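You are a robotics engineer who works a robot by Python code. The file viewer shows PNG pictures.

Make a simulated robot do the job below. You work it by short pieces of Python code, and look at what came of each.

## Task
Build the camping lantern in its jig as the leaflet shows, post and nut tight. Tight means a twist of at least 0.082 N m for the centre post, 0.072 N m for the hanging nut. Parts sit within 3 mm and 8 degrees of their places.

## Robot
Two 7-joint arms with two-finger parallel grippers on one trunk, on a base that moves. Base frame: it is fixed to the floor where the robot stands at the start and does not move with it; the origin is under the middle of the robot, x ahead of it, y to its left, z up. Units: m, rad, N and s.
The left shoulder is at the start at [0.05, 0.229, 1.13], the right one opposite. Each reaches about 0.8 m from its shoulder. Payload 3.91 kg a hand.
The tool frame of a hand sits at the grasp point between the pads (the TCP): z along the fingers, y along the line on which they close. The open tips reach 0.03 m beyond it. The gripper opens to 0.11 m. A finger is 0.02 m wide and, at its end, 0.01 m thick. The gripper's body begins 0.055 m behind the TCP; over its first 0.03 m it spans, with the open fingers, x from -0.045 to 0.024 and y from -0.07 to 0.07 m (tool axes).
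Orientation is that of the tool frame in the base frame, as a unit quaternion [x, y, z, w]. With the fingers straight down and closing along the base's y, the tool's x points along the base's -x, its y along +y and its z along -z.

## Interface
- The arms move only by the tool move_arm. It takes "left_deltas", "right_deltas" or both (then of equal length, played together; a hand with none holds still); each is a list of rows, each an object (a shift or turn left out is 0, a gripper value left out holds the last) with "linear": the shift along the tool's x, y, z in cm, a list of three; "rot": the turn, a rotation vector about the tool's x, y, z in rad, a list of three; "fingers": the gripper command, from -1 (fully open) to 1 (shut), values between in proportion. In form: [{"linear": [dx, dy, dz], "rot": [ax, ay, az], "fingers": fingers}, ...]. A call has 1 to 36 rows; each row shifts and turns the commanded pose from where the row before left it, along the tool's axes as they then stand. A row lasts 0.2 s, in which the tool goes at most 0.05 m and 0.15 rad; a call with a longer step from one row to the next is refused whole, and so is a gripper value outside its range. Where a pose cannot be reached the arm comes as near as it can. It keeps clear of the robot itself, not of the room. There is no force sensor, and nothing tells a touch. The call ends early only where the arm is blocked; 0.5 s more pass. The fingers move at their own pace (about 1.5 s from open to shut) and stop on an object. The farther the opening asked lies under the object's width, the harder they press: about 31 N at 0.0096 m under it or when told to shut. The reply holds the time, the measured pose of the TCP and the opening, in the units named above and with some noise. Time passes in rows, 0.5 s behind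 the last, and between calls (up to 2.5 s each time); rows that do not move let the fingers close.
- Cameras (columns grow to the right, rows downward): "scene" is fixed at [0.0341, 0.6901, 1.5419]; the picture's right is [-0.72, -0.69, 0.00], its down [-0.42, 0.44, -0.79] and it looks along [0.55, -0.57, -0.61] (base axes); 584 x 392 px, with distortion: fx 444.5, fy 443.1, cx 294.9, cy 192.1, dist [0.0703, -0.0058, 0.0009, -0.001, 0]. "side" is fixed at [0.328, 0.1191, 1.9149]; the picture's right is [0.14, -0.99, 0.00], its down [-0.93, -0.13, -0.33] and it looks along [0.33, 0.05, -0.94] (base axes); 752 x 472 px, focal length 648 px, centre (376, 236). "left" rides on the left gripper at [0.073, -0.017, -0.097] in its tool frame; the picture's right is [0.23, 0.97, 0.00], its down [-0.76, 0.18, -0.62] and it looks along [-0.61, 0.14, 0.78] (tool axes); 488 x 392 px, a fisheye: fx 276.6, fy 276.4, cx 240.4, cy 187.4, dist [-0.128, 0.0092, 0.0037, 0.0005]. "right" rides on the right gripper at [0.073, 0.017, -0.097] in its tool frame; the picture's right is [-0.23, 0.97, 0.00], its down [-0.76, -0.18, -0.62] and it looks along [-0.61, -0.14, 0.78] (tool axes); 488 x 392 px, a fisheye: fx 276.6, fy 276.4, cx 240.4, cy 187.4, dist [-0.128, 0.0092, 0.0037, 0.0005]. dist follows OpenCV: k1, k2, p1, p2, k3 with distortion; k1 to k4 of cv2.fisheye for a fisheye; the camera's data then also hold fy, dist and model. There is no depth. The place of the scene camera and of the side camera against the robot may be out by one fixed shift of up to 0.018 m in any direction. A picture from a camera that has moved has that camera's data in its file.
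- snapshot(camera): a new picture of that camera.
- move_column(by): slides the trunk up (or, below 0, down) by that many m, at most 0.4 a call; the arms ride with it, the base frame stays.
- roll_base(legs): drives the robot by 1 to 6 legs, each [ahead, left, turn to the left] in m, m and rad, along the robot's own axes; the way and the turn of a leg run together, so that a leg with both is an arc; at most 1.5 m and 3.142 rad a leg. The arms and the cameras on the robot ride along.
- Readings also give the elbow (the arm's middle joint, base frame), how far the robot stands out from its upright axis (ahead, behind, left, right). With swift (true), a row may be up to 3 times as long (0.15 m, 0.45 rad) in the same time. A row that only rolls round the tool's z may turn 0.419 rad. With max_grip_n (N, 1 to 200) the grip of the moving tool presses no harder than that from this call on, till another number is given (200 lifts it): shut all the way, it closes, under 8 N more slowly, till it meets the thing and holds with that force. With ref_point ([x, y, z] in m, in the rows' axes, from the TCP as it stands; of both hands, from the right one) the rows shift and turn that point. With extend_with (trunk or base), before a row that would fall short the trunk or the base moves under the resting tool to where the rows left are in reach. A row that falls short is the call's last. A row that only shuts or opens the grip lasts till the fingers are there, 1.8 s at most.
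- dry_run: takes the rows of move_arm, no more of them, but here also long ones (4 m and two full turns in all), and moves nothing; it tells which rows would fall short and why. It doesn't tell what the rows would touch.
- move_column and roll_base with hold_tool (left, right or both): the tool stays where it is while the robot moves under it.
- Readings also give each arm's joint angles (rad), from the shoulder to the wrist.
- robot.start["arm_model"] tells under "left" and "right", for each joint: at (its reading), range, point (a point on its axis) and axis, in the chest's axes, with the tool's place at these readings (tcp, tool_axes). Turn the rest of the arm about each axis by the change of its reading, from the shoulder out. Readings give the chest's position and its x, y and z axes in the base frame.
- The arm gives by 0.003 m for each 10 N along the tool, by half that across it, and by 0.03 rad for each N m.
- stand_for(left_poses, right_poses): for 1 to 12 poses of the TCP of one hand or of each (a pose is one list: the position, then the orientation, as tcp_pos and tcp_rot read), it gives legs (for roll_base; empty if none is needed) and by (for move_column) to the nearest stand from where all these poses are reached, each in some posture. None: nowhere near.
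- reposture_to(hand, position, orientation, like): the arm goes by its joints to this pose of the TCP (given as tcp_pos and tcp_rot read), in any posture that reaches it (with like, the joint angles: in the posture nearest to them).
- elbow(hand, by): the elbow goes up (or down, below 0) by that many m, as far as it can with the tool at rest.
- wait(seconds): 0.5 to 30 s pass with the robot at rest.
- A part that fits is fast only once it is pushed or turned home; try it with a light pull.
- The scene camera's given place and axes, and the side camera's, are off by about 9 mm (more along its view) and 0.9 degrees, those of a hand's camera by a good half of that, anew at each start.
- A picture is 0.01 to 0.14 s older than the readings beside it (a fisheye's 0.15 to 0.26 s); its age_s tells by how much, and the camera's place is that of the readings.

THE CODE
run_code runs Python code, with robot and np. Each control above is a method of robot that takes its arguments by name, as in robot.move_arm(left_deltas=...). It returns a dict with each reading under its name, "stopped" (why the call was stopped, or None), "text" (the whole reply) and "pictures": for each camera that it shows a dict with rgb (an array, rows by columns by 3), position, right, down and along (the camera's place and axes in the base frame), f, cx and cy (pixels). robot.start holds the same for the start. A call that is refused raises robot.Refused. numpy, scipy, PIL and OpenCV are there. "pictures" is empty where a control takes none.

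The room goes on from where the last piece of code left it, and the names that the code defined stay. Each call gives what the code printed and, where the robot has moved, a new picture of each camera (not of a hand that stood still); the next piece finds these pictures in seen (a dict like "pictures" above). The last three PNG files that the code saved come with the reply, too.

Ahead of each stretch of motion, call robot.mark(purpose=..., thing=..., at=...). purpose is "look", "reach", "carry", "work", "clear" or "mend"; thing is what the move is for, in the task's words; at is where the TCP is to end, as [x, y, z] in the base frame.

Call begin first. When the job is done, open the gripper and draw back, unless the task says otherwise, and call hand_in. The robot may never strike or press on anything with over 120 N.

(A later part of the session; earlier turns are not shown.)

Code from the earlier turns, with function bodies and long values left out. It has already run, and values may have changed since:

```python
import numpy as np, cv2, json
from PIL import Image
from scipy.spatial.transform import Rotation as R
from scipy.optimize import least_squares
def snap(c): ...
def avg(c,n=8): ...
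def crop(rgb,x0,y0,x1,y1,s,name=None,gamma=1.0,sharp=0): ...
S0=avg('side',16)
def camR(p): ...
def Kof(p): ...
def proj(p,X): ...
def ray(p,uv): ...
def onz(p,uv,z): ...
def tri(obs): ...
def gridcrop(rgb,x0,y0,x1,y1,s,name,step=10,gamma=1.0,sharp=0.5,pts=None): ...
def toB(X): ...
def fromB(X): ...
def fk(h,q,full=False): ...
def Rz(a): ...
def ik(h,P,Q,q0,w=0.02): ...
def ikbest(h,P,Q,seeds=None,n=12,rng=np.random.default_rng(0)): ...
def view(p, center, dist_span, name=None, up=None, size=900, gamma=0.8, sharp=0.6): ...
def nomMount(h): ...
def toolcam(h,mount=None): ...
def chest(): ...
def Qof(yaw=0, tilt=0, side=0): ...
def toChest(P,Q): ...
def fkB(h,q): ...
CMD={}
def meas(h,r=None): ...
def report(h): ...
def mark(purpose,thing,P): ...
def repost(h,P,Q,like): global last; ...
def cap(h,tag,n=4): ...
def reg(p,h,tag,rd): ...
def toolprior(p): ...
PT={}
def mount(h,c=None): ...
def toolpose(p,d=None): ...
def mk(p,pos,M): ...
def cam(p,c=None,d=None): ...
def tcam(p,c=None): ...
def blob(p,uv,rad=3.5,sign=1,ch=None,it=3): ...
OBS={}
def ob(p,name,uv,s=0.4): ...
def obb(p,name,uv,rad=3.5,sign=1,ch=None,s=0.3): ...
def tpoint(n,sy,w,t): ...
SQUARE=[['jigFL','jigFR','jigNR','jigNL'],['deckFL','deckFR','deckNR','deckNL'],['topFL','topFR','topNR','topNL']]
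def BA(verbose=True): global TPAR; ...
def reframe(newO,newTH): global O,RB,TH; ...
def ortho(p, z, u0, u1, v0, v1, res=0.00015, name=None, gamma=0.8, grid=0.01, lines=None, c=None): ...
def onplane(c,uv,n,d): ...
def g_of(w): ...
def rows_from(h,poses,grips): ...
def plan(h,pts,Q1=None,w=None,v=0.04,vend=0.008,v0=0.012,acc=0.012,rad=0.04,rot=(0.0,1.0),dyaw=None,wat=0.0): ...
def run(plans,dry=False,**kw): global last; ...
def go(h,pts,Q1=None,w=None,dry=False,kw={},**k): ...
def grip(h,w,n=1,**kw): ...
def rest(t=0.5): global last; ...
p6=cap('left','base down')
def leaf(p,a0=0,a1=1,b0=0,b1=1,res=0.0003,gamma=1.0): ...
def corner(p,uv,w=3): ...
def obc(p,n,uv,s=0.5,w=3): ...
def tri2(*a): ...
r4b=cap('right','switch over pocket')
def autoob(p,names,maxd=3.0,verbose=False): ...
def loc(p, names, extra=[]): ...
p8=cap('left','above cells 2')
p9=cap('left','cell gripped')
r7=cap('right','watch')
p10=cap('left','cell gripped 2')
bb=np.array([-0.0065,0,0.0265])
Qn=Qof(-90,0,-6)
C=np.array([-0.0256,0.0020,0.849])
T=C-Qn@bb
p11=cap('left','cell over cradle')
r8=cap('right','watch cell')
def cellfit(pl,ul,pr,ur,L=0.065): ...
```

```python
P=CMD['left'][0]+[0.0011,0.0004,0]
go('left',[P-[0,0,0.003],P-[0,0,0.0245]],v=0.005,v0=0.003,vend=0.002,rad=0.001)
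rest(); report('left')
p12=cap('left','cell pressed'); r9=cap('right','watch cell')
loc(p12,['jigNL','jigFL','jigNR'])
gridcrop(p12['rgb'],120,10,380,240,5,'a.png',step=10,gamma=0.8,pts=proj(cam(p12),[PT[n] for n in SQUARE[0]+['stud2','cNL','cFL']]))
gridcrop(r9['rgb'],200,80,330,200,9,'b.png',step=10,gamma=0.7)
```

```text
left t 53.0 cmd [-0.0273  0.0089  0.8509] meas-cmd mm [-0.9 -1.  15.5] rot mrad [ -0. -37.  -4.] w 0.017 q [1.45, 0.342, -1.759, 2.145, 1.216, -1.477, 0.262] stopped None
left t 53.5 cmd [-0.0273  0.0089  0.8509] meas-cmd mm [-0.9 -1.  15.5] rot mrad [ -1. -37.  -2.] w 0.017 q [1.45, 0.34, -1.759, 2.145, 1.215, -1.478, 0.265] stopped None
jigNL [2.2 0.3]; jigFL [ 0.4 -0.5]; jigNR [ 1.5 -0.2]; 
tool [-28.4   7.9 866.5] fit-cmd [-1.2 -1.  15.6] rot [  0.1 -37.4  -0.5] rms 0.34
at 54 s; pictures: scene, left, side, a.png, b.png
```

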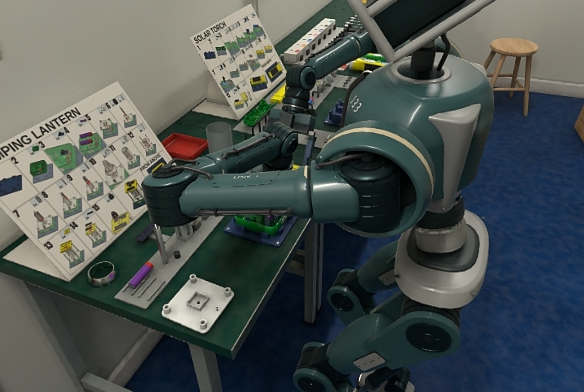

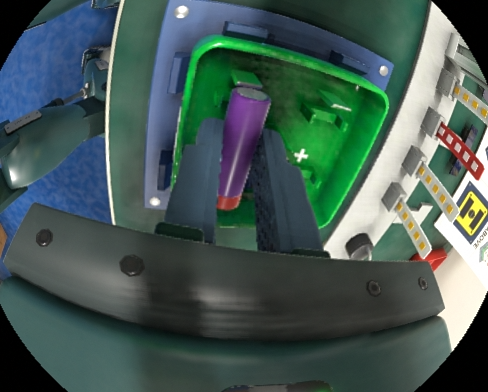

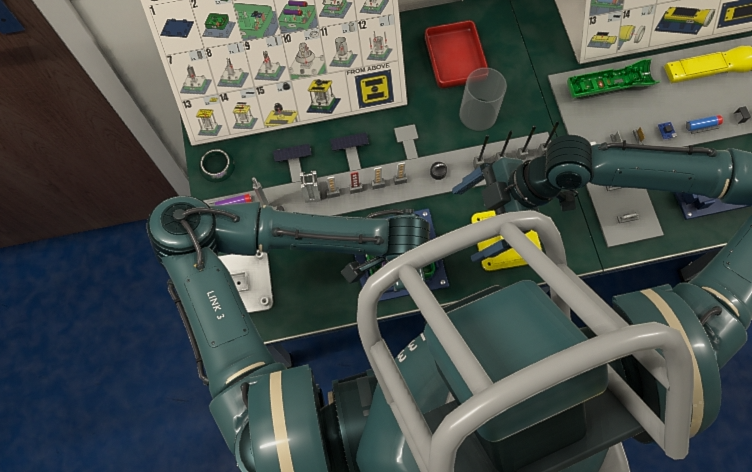

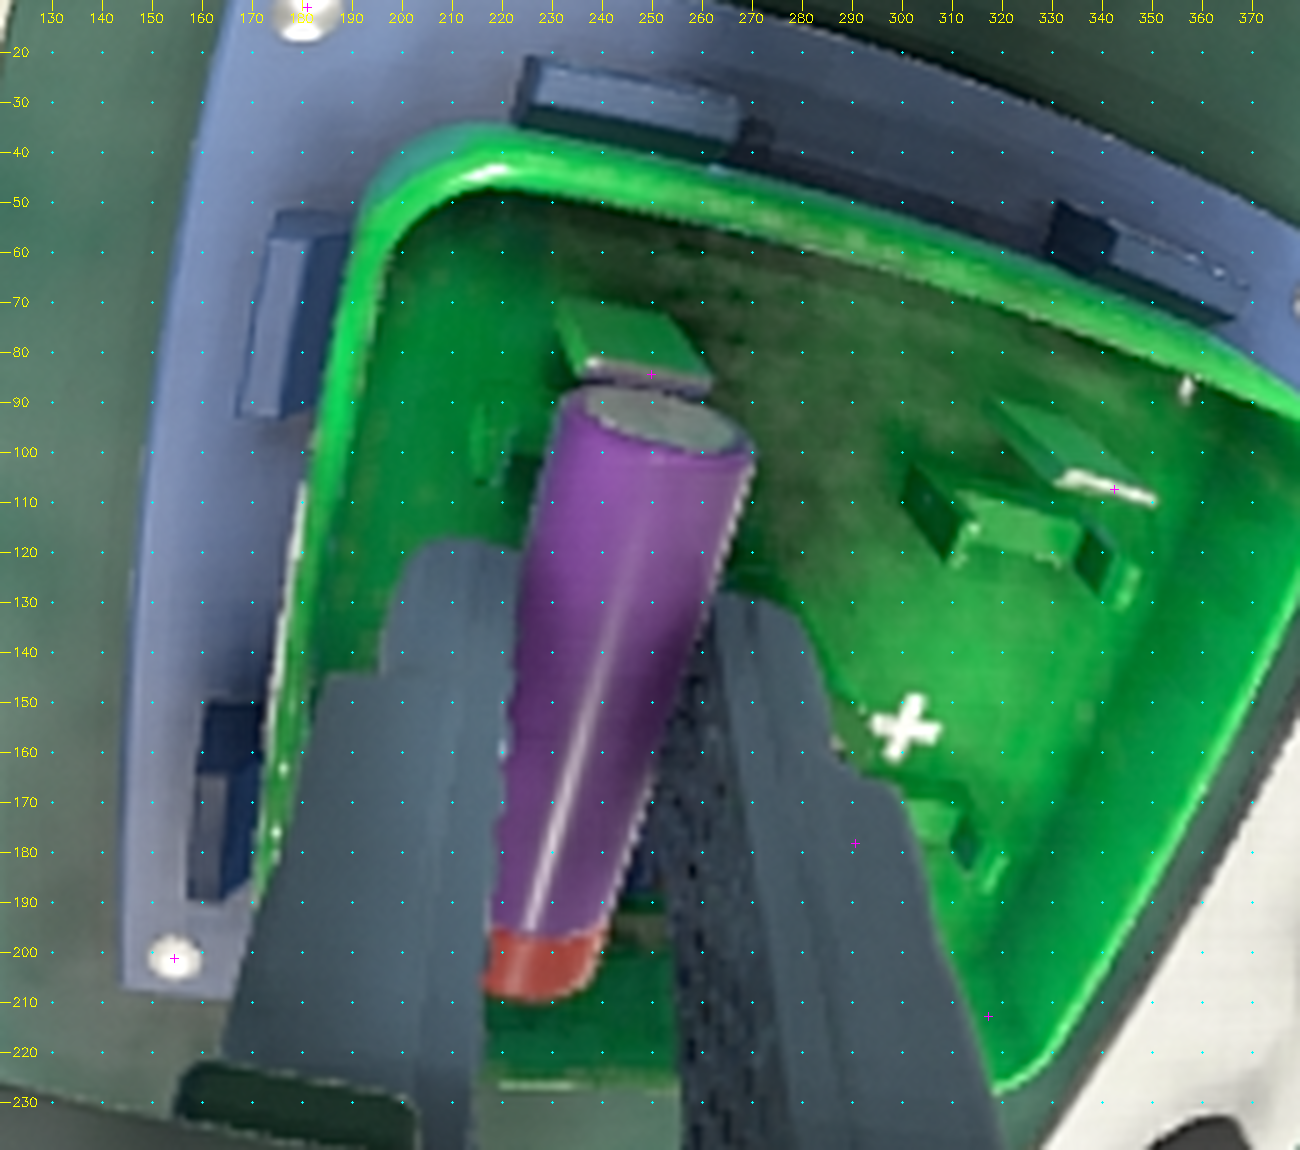

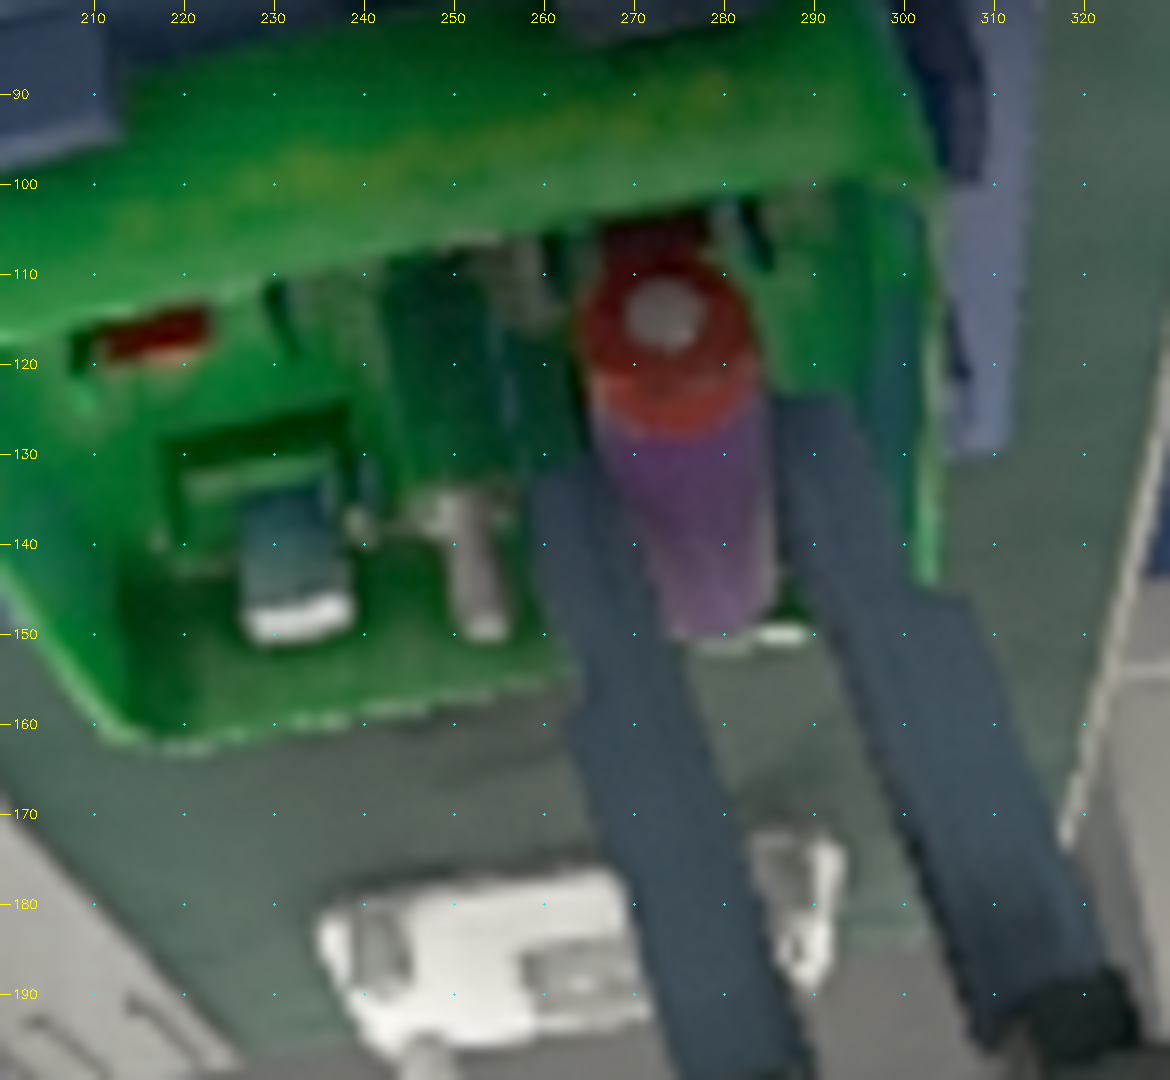

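```python
mark('mend','battery cell',[-0.029,0.009,0.862])
go('left',[[-0.0273,0.0089,0.8695],[-0.0291,0.0091,0.8695],[-0.0291,0.0091,0.8625]],v=0.006,v0=0.005,vend=0.002,rad=0.0005,acc=0.002)
rest(); report('left')
p13=cap('left','cell past boss'); r10=cap('right','watch cell')
loc(p13,['jigNL','jigFL','jigNR'])
gridcrop(p13['rgb'],180,50,340,220,6,'a.png',step=10,gamma=0.8,pts=proj(cam(p13),[PT[n] for n in SQUARE[0]+['stud2','cNL','cFL']]))
gridcrop(r10['rgb'],220,80,320,170,9,'b.png',step=10,gamma=0.7)
```

```text
left t 55.2 cmd [-0.0291  0.0091  0.8625] meas-cmd mm [ 0.3 -0.9  0.6] rot mrad [-1. -1. -3.] w 0.017 q [1.44, 0.347, -1.754, 2.133, 1.241, -1.47, 0.243] stopped None
left t 55.7 cmd [-0.0291  0.0091  0.8625] meas-cmd mm [ 0.3 -0.9  0.6] rot mrad [-1. -1. -3.] w 0.017 q [1.442, 0.347, -1.756, 2.133, 1.241, -1.47, 0.243] stopped None
jigNL [ 1.8 -2. ]; jigFL [ 0.4 -2. ]; jigNR [ 0.3 -1.7]; 
tool [-29.    8.1 862.8] fit-cmd [ 0.1 -1.   0.3] rot [-0.7 -1.2 -2.5] rms 0.32
at 56 s; pictures: scene, left, side, a.png, b.png
```

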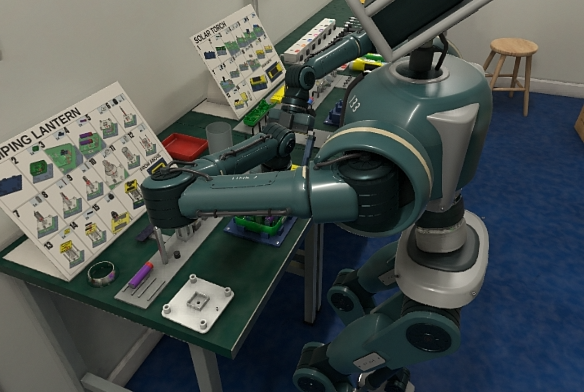

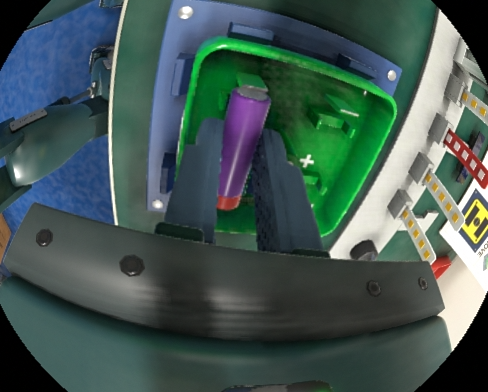

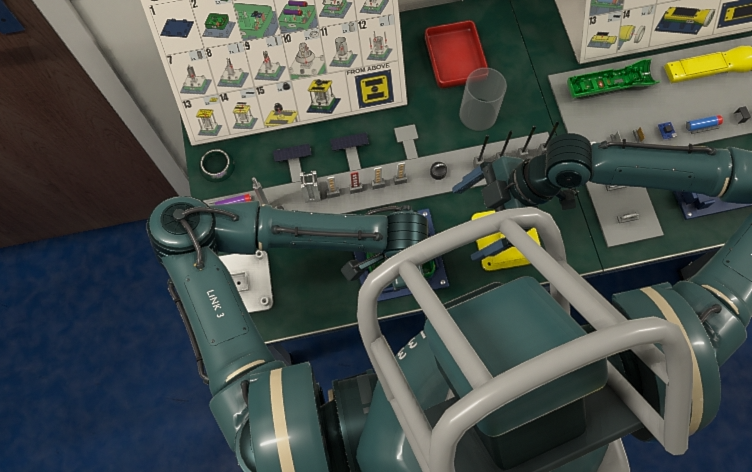

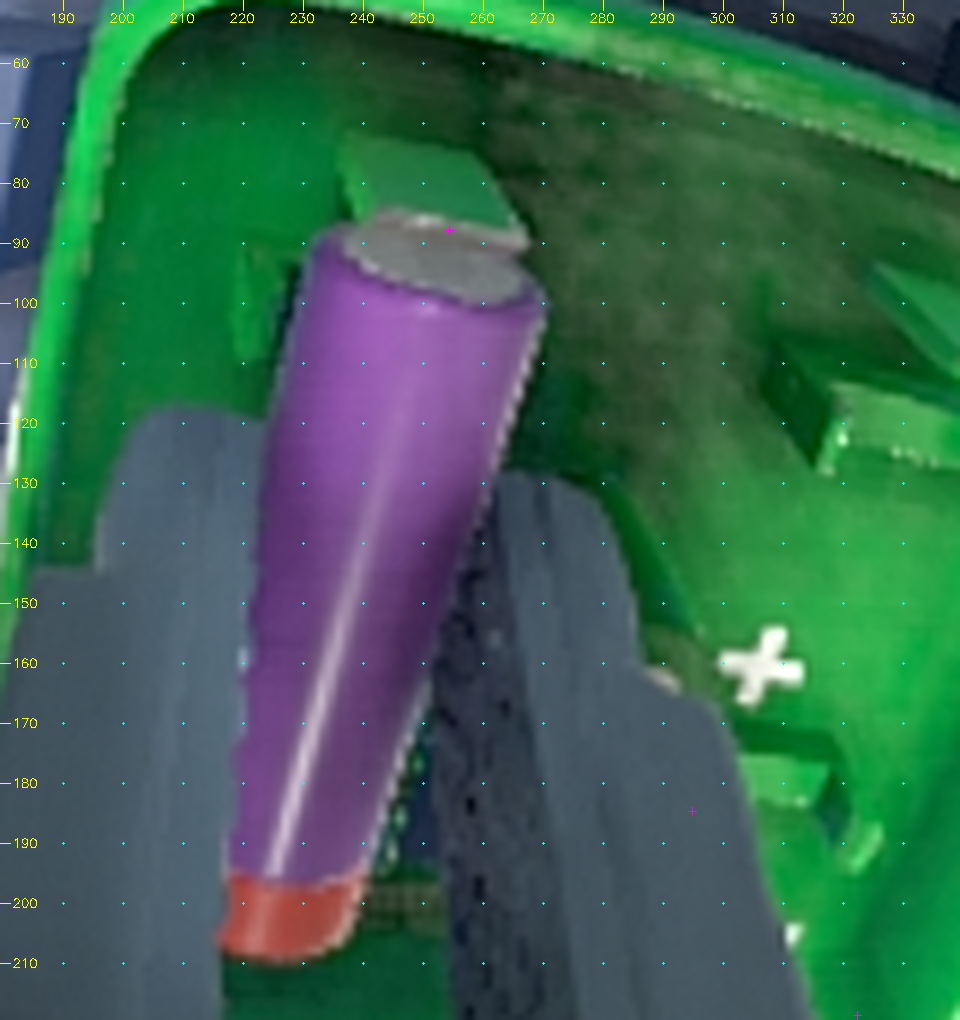

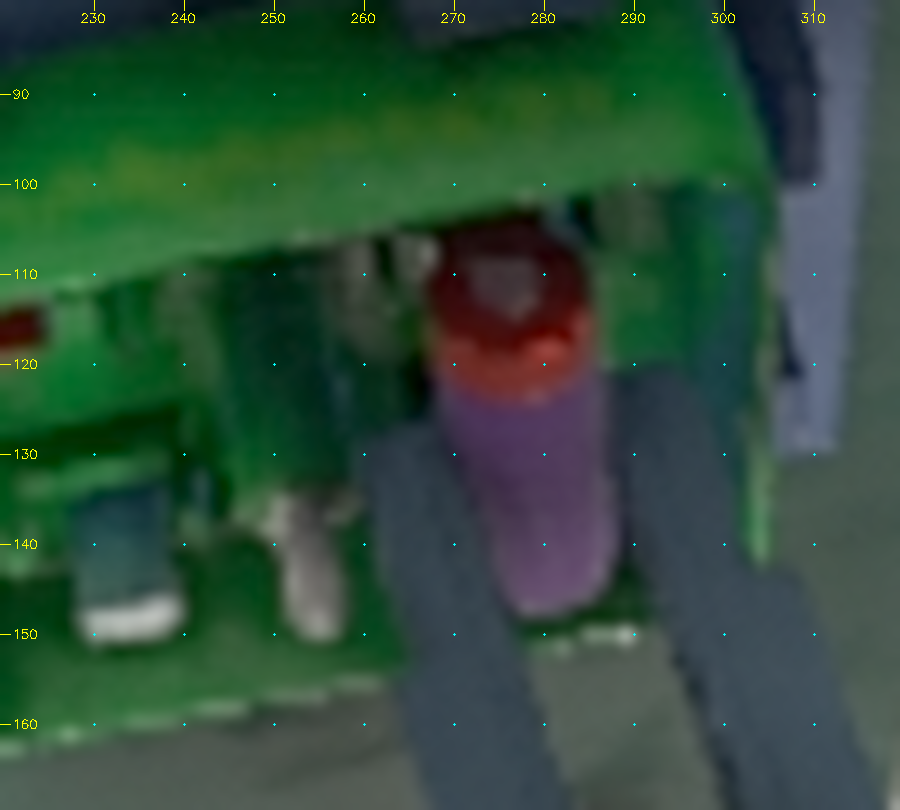

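```python
mark('carry','battery cell',[-0.0286,0.0092,0.853])
go('left',[[-0.0286,0.0092,0.851]],v=0.003,v0=0.003,vend=0.002)
rest(); report('left')
p14=cap('left','cell seated'); r11=cap('right','watch cell')
loc(p14,['jigNL','jigFL','jigNR'])
gridcrop(p14['rgb'],180,50,340,220,6,'a.png',step=10,gamma=0.8,pts=proj(cam(p14),[PT[n] for n in SQUARE[0]+['stud2','cNL','cFL']]))
gridcrop(r11['rgb'],220,80,320,170,9,'b.png',step=10,gamma=0.7)
```

```text
left t 56.6 cmd [-0.0286  0.0092  0.851 ] meas-cmd mm [-0.2 -1.5  4. ] rot mrad [-1. -1. -3.] w 0.017 q [1.426, 0.347, -1.768, 2.124, 1.216, -1.457, 0.241] stopped None
left t 57.1 cmd [-0.0286  0.0092  0.851 ] meas-cmd mm [-0.2 -1.5  4. ] rot mrad [-1. -1. -3.] w 0.017 q [1.426, 0.346, -1.768, 2.124, 1.216, -1.459, 0.243] stopped None
jigNL [ 0.3 -0.7]; jigFL [-0.1 -1. ]; jigNR [-0.3  0.1]; 
tool [-28.3   8.  855.5] fit-cmd [ 0.3 -1.2  4.5] rot [-0.9 -2.6 -1.6] rms 0.28
at 57 s; pictures: scene, left, side, a.png, b.png
```

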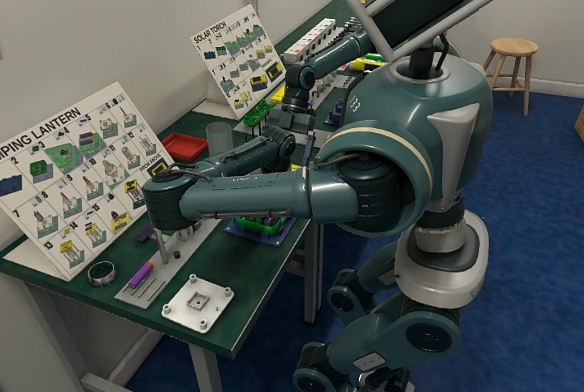

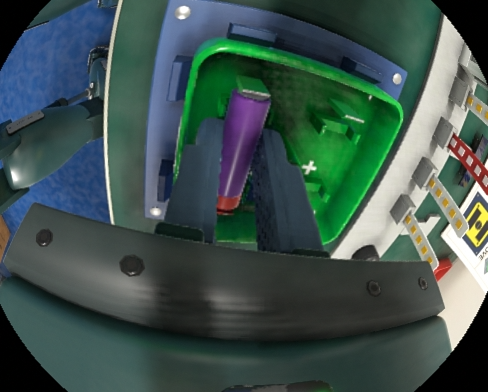

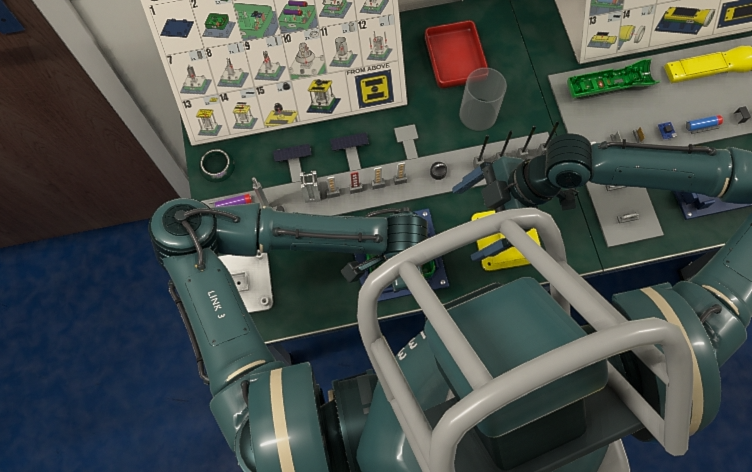

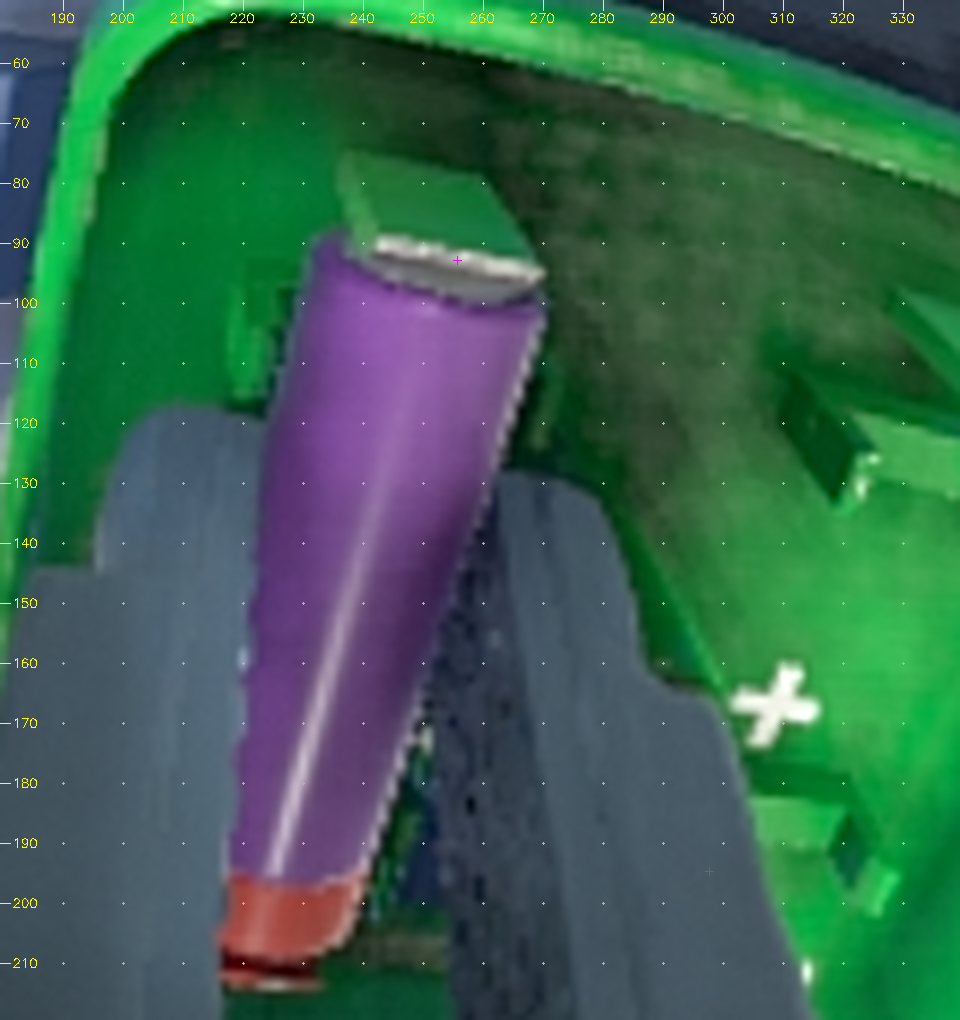

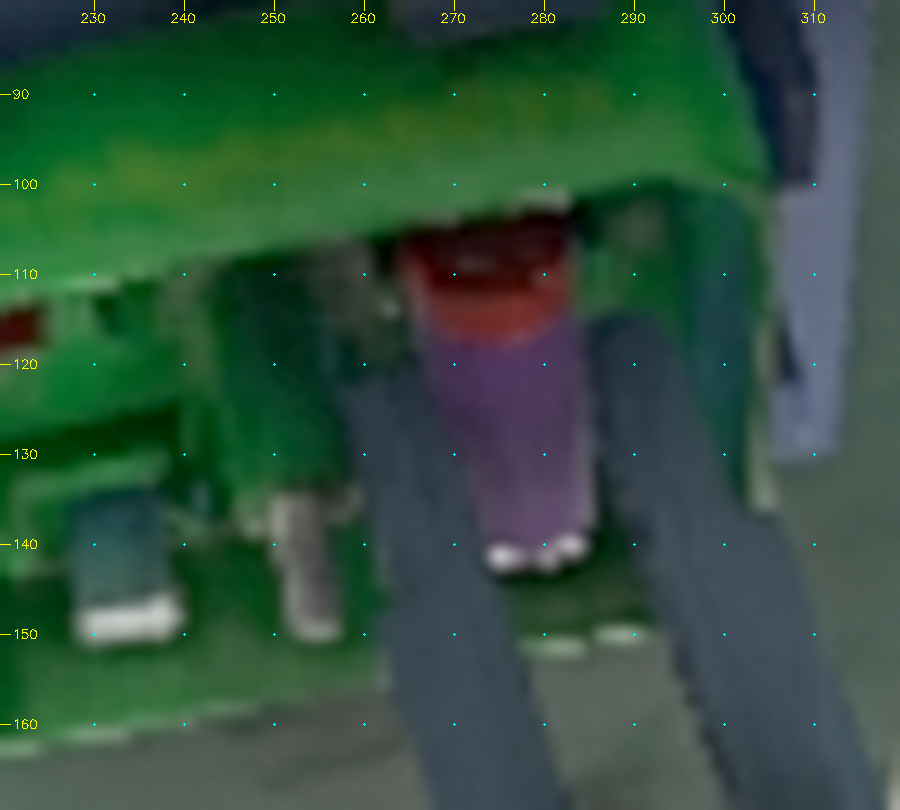

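```python
mark('clear','battery cell',[-0.035,0.009,0.91])
P=np.array([-0.0300,0.0092,0.8548]); Q=CMD['left'][1]
run({'left':([(P,Q)]*3,[g_of(0.0207),None,None])})
mark('reach','battery cell',[0.160,0.2795,0.842])
go('left',[P-Q[:,2]*0.06,[0.07,0.288,0.925],[0.1605,0.2805,0.915],[0.1605,0.2805,0.875]],Qof(-87.7),w=0.030,wat=0.25,rot=(0.15,0.8),rad=[0.02,0.06,0.025])
rest()
p15=cap('left','above cell 2'); r12=cap('right','watch')
loc(p15,['deckC','deckFL','deckFR','matNL','matFL','leafBL'])
ortho(p15,0.8135,0.13,0.20,0.22,0.35,res=0.00012,name='a.png')
gridcrop(r12['rgb'],170,80,320,240,7,'b.png',step=10,gamma=0.7)
```

```text
left t 58.0 cmd [-0.03    0.0092  0.8548] meas-cmd mm [ 0.5 -0.3  0.2] rot mrad [-5. -4. -3.] w 0.0208 q [1.426, 0.349, -1.772, 2.133, 1.211, -1.459, 0.248] stopped None
STOPPED time: 61.5
left_tcp_pos: [0.6776, 0.4525, 0.9131]
left_tcp_rot: [0.594, 0.803, -0.042, -0.028]
left_width: 0.0275
left_joint angles: [1.499, 1.0, -1.583, 1.695, 1.587, -1.58, -0.939]
left_elbow: [0.4062, 0.5409, 1.1225]
right_tcp_pos: [0.7147, 0.0225, 0.9298]
right_tcp_rot: [0.782, -0.545, -0.246, -0.174]
right_width: 0.1103
right_joint angles: [1.485, 1.079, -1.672, 2.267, 1.689, -0.901, -0.471]
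right_elbow: [0.7324, -0.377, 1.1185]
left joints allow a turn about the tool's z of: [2.094, -3.84]
trunk travel left (down, up): [-0.357, 0.146]
robot x, y, heading: [0.3582, 0.0107, 0.36]
stands out: [0.527, 0.295, 0.542, 0.552]
chest position: [0.3562, 0.0101, 1.1382]
chest axes: [[0.9362, 0.3515, 0.0004], [-0.3515, 0.9362, -0.0003], [-0.0005, 0.0002, 1.0]]
stopped in row 13 (left hand): the arm was blocked; the commanded pose is now the measured one
left t 61.5 cmd [0.1605 0.2805 0.875 ] meas-cmd mm [-50.1  10.   38.1] rot mrad [ -4. 101. -92.] w 0.0275 q [1.499, 1.0, -1.583, 1.695, 1.587, -1.58, -0.939] stopped stopped in row 13 (left hand): the arm was blocked; the commanded pose is now the measured one
deckC [ 1.  -0.6]; deckFL [ 0.6 -0.6]; deckFR [8.1 3.9]; matNL [ 0. -0.]; matFL [ 0.1 -0.5]; leafBL [ 0.8 -0.6]; 
tool [109.8 291.9 912.3] fit-cmd [-50.7  11.4  37.3] rot [ -4.1  94.7 -79.8] rms 0.33
at 62 s; pictures: scene, left, side, a.png, b.png
```

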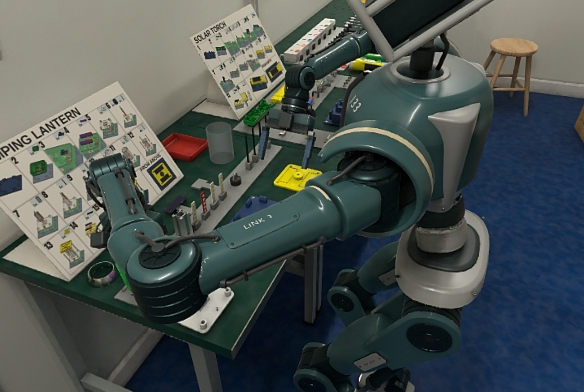

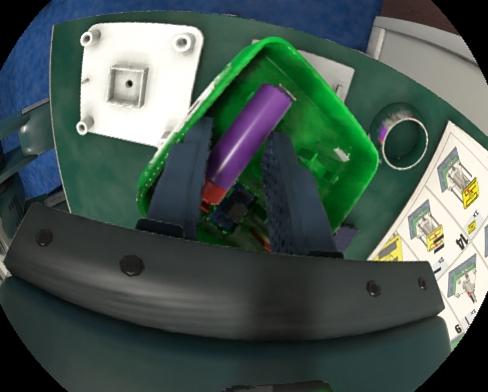

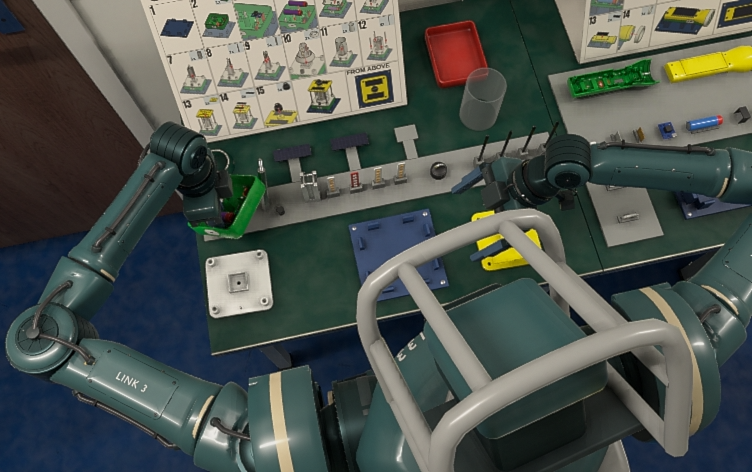

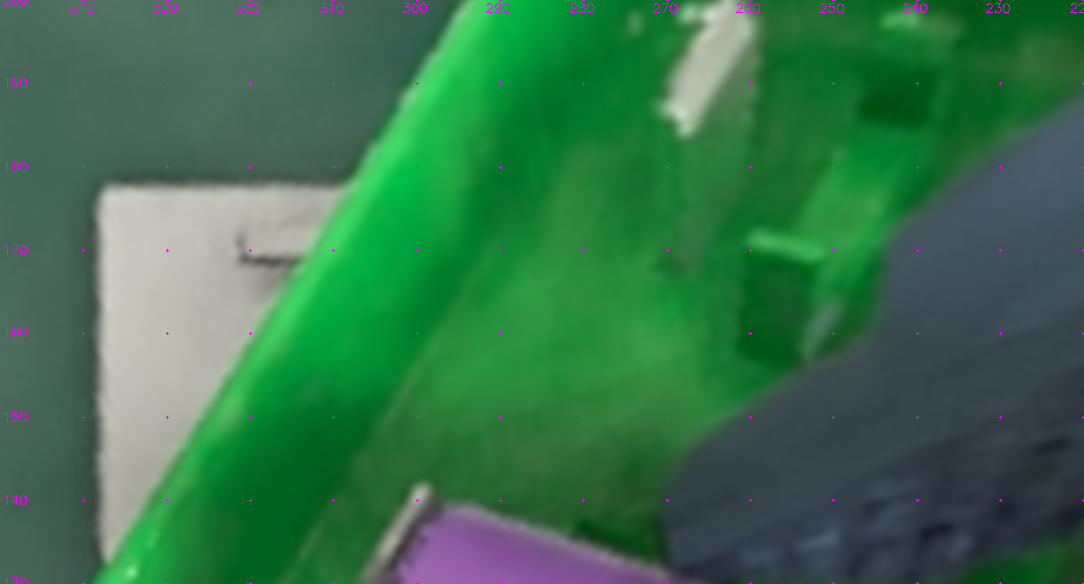

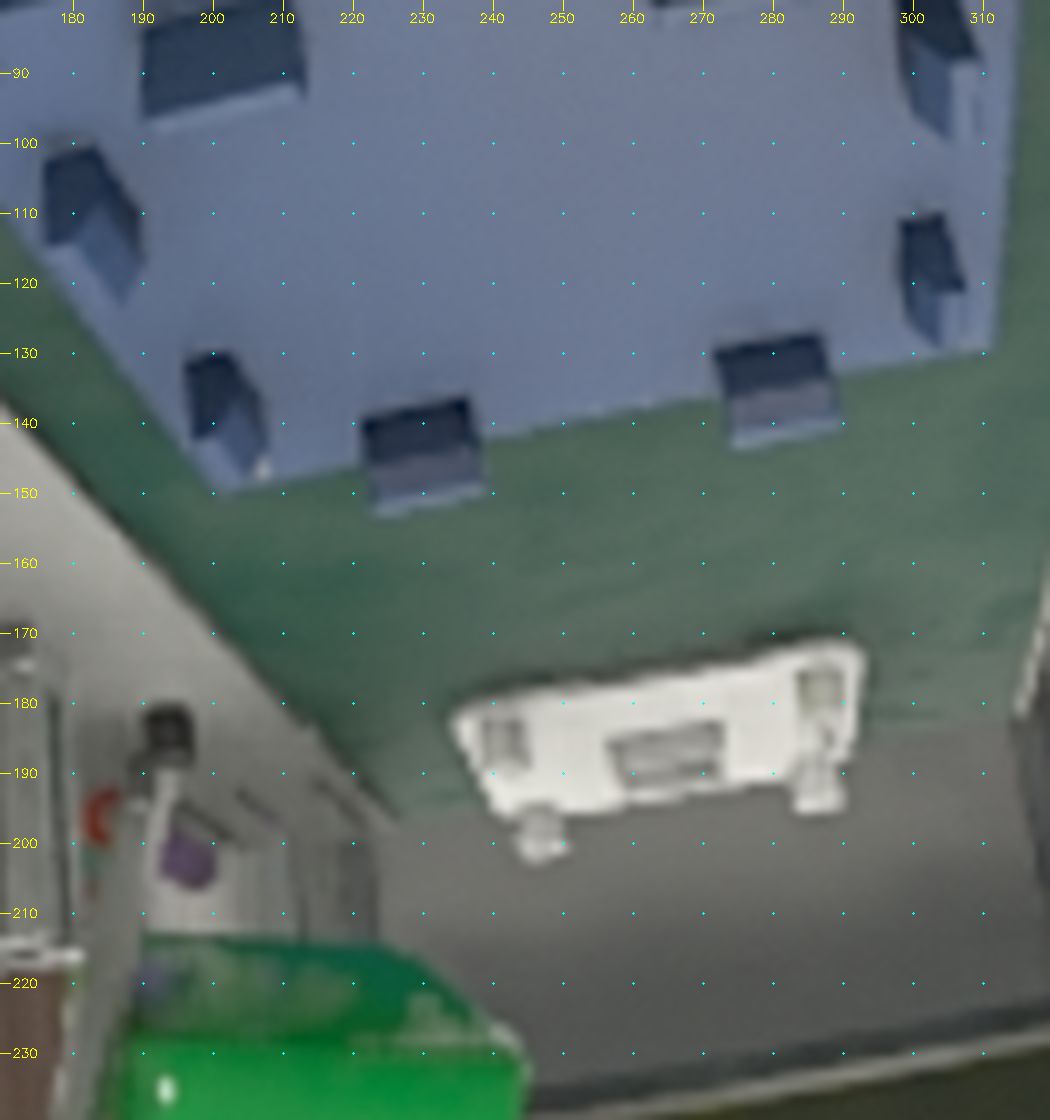

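```python
CMD['left']=meas('left')
OBS.pop((p15['id'],'deckFR'),None)
S1=avg('side',6); C1=avg('scene',6); reg(S1,'side','mishap',None); reg(C1,'scene','mishap',None)
p16=cap('left','mishap'); r13=cap('right','mishap')
a=np.hstack([crop(S0['rgb'],180,140,320,260,6,gamma=.7,sharp=.5),crop(S1['rgb'],180,140,320,260,6,gamma=.7,sharp=.5)]); Image.fromarray(a).save('a.png')
gridcrop(p16['rgb'],110,20,410,270,5,'b.png',step=10,gamma=0.7)
a=np.hstack([crop(r7['rgb'],150,165,260,255,8,gamma=.6,sharp=.5),crop(r13['rgb'],150,165,260,255,8,gamma=.6,sharp=.5)]); Image.fromarray(a).save('c.png')
print(CMD['left'])
```

```text
(array([0.109 , 0.2921, 0.9118]), array([[ 0.0391,  0.9948, -0.0936],
       [ 0.9992, -0.0393, -0.0003],
       [-0.004 , -0.0935, -0.9956]]))
at 62 s; pictures: a.png, b.png, c.png
```

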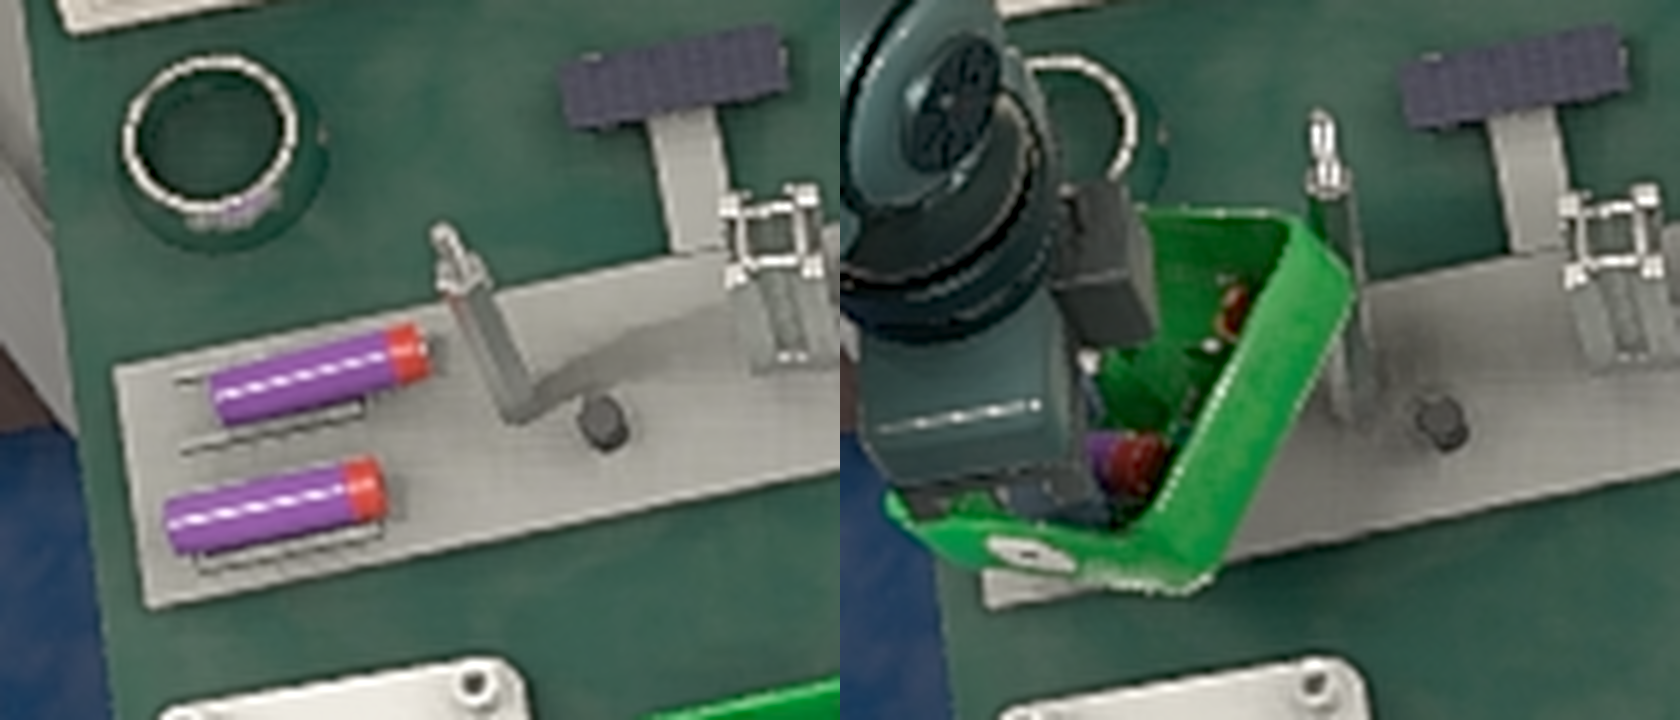

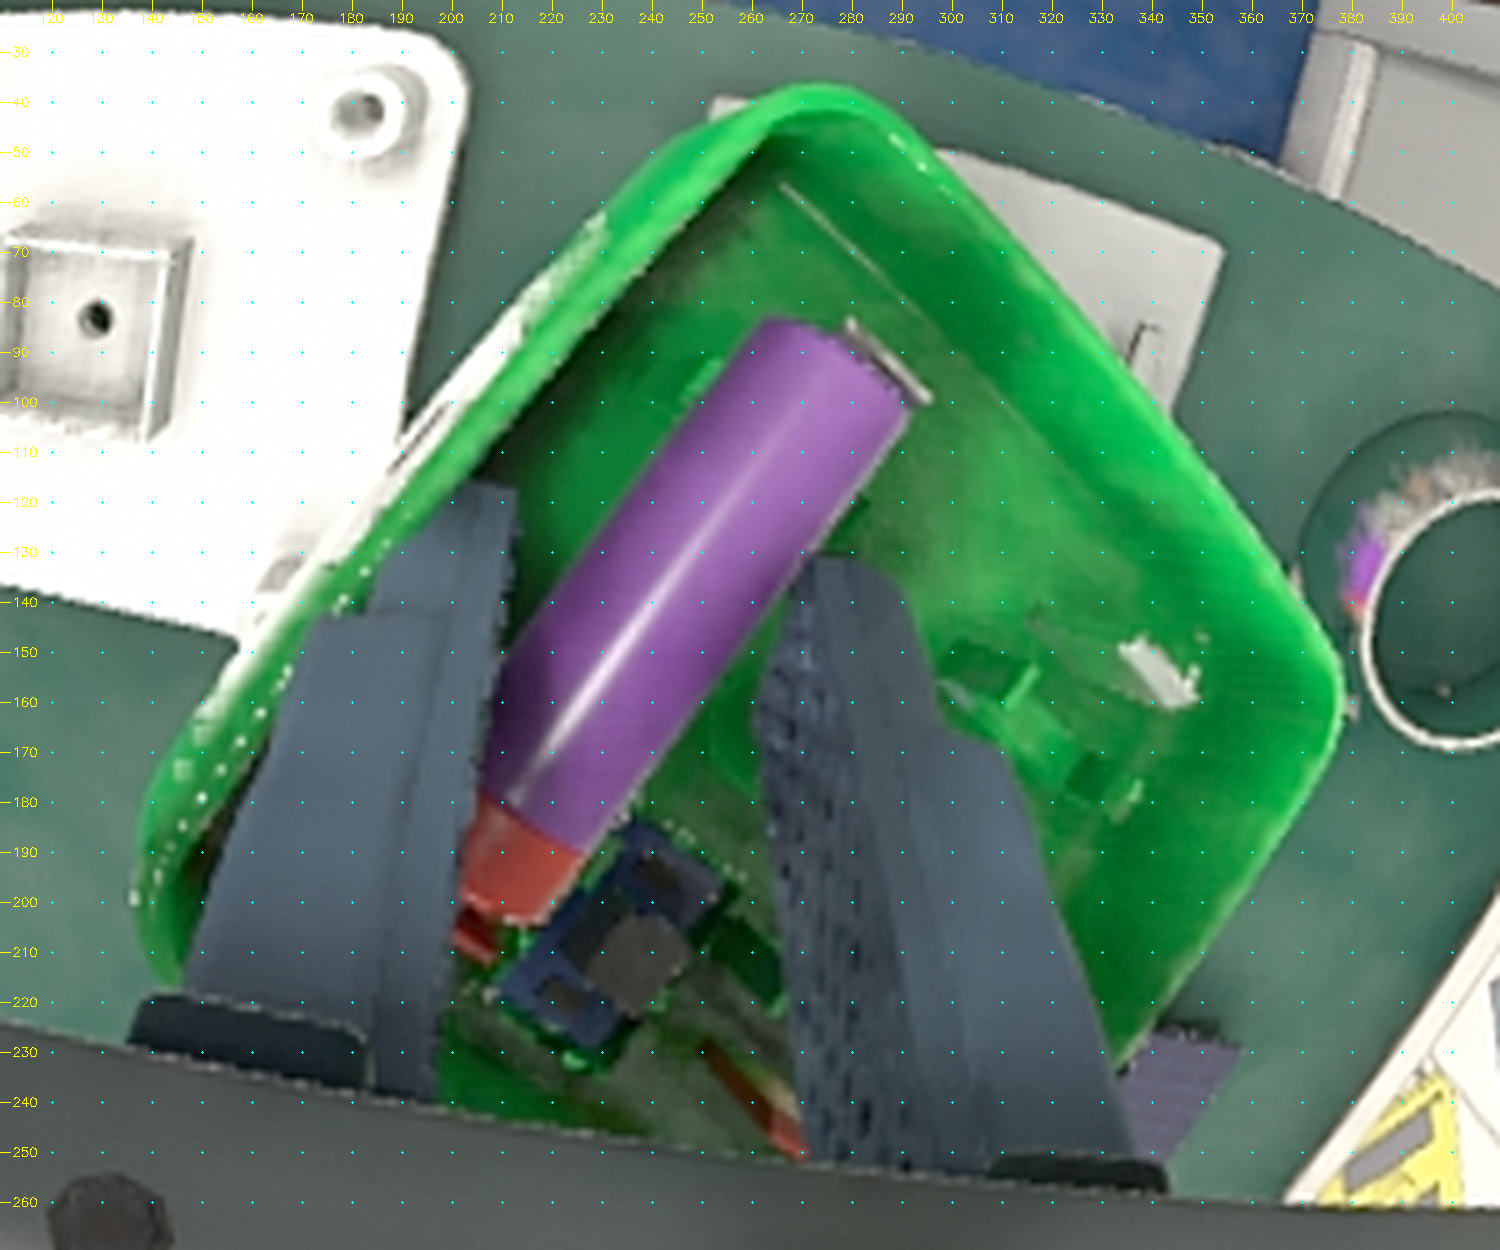

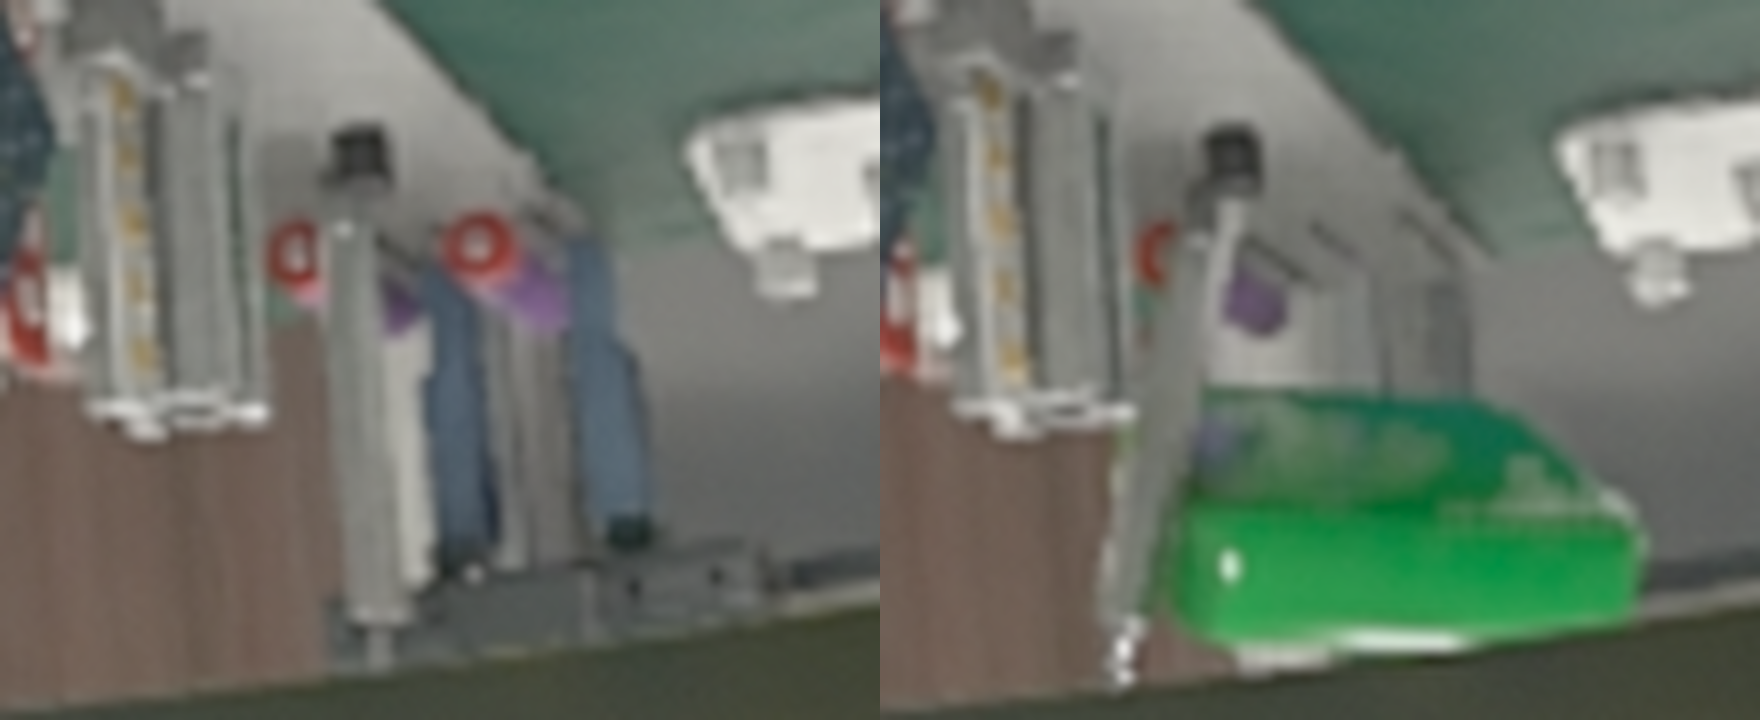

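```python
loc(p16,['deckC','deckFL','deckNL','deckNR','matNL','matFL','leafBL']) if False else None
p16['cmd']=CMD['left']; p16.pop('tp',None); loc(p16,['deckC','deckFL','deckNL','deckNR','matFL','leafBL'])
def rsq(h,r,z,n=10):
    out=[]
    for k,(a,b) in enumerate([(1,1),(-1,1),(-1,-1),(1,-1)]):
        for t in np.linspace(0,np.pi/2,n): out.append([a*(h-r)+r*np.cos(t+k*np.pi/2),b*(h-r)+r*np.sin(t+k*np.pi/2),z])
    out=np.array(out+[out[0]]); d=[]
    for i in range(len(out)-1):
        m=max(1,int(np.linalg.norm(out[i+1]-out[i])/0.002)); d+=list(np.linspace(out[i],out[i+1],m,endpoint=False))
    return np.array(d+[d[0]])
def circ(r,z,c=(0,0),n=48): t=np.linspace(0,2*np.pi,n+1); return np.c_[c[0]+r*np.cos(t),c[1]+r*np.sin(t),np.full(n+1,z)]
def overlay(p,curves,box,s,name=None,gamma=0.7,c=None,col=(255,0,255),dots=True):
    c=c or cam(p); x0,y0,x1,y1=box; a=crop(p['rgb'],x0,y0,x1,y1,s,None,gamma,0.5).copy()
    for X in curves:
        uv=(proj(c,X)-[x0,y0]+.5)*s-.5
        if dots:
            for q in uv:
                if np.all(np.abs(q)<5000): cv2.circle(a,(int(round(q[0]*4)),int(round(q[1]*4))),5,col,-1,cv2.LINE_AA,2)
        else: cv2.polylines(a,[np.round(uv*4).astype(np.int32)],False,col,1,cv2.LINE_AA,2)
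    for x in range((x0//10+1)*10,x1,10): cv2.putText(a,str(x),(int((x-x0+.5)*s)-13,12),0,0.4,(255,255,0),1); cv2.line(a,(int((x-x0+.5)*s),14),(int((x-x0+.5)*s),22),(255,255,0),1)
    for y in range((y0//10+1)*10,y1,10): cv2.putText(a,str(y),(10,int((y-y0+.5)*s)+4),0,0.4,(255,255,0),1); cv2.line(a,(0,int((y-y0+.5)*s)),(8,int((y-y0+.5)*s)),(255,255,0),1)
    if name: Image.fromarray(a).save(name)
    return a
RIM=rsq(0.0553,0.0125,0.030); BOT=rsq(0.0553,0.0125,0.0)
LP=np.array([[-32.2,35.6,26.2],[-20.2,35.6,26.2],[20.2,35.6,26.2],[32.2,35.6,26.2],[0,-30.2,12.5],[-26.2,-35.8,25]])*1e-3
UV=np.array([(280,84),(295.3,99.3),(335.5,150),(346.5,159),(238,211.5),(204,208)])
RP=np.array([(273,36),(250,44),(225,68),(300,50),(320,75),(345,103),(365,130),(378,157),(372,178),(350,211),(336,229),(137,195),(146,168),(155,153)])
def dcurve(uvc,q):
    a=uvc[:-1];b=uvc[1:];ab=b-a;t=np.clip(((q[:,None]-a)*ab).sum(2)/(ab*ab).sum(1).clip(1e-9),0,1);d=q[:,None]-(a+t[...,None]*ab);n=np.linalg.norm(d,axis=2);i=n.argmin(1);k=np.arange(len(q))
    return n[k,i]*np.sign(ab[i,0]*d[k,i,1]-ab[i,1]*d[k,i,0])
c=cam(p16)
def f(x):
    M=R.from_rotvec(x[3:]).as_matrix(); return np.r_[(proj(c,LP@M.T+x[:3])-UV).ravel(),0.6*dcurve(proj(c,RIM@M.T+x[:3]),RP[[0,3,4,5,6,7,8,9,10]].astype(float))]
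s=least_squares(f,[0.125,0.27,0.865,-0.4,0,-0.4],x_scale=[1e-3]*3+[1e-2]*3); print(s.x,np.round(s.fun,1))
Pb,Mb=s.x[:3],R.from_rotvec(s.x[3:]).as_matrix(); cv=[RIM@Mb.T+Pb,BOT@Mb.T+Pb,circ(0.007,0.03)@Mb.T+Pb,LP@Mb.T+Pb]
overlay(p16,cv,(110,20,410,270),4,'a.png'); overlay(r13,cv,(150,190,260,255),10,'b.png'); overlay(S1,cv,(180,150,300,260),8,'c.png')
P,Q=toolpose(p16); print('base in tool',Q.T@(Pb-P),Q.T@Mb); print('tool in base',Mb.T@(P-Pb),Mb.T@Q)
for y in(-1,1): print([np.round(Mb.T@(P+Q@np.array([x,y*yy,0.03])-Pb)*1e3,1) for x in(-.01,.01) for yy in(.01375,.02375)])
print('lowest',cv[1][:,2].min())
print(tri2((S1,(260,159.5)),(r13,(180.2,250)))) 
```

```text
deckC [ 0.7 -0.6]; deckFL [ 0.2 -0.6]; deckNL [0.7 0. ]; deckNR [ 0.6 -0.7]; matFL [-0.3 -0.6]; leafBL [ 0.6 -0.7]; 
tool [109.6 291.9 912.4] fit-cmd [ 0.6 -0.2  0.6] rot [-0.1  1.  -0.7] rms 0.26
[ 0.1235  0.2684  0.8639 -0.501   0.271  -0.5284] [ 0.8  0.7  0.9  0.9  2.8 -3.1  1.4 -0.3  0.2  1.9 -2.4 -1.1  0.9  1.5  0.1  1.1  1.2  1.   1.6  1.1  0.3]
base in tool [-0.0227  0.0193  0.0469] [[-0.5074  0.7659  0.395 ]
 [ 0.8608  0.4294  0.2731]
 [ 0.0396  0.4786 -0.8771]]
tool in base [-0.03   -0.0134  0.0448] [[-0.5074  0.8608  0.0396]
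 [ 0.7659  0.4294  0.4786]
 [ 0.395   0.2731 -0.8771]]
[array([-35.6, -12.6,  10.8]), array([-44.2, -16.9,   8.1]), array([-45.7,   2.7,  18.7]), array([-54.3,  -1.6,  16. ])]
[array([-11.9,  -0.8,  18.3]), array([-3.3,  3.5, 21.1]), array([-22.1,  14.5,  26.2]), array([-13.4,  18.8,  29. ])]
lowest 0.8298900485079083
[172.5 202.1 926.3] [array([-0.3,  2.7]), array([-2.2,  1.2])]
[0.1725 0.2021 0.9263]
at 62 s; pictures: a.png, b.png, c.png
```

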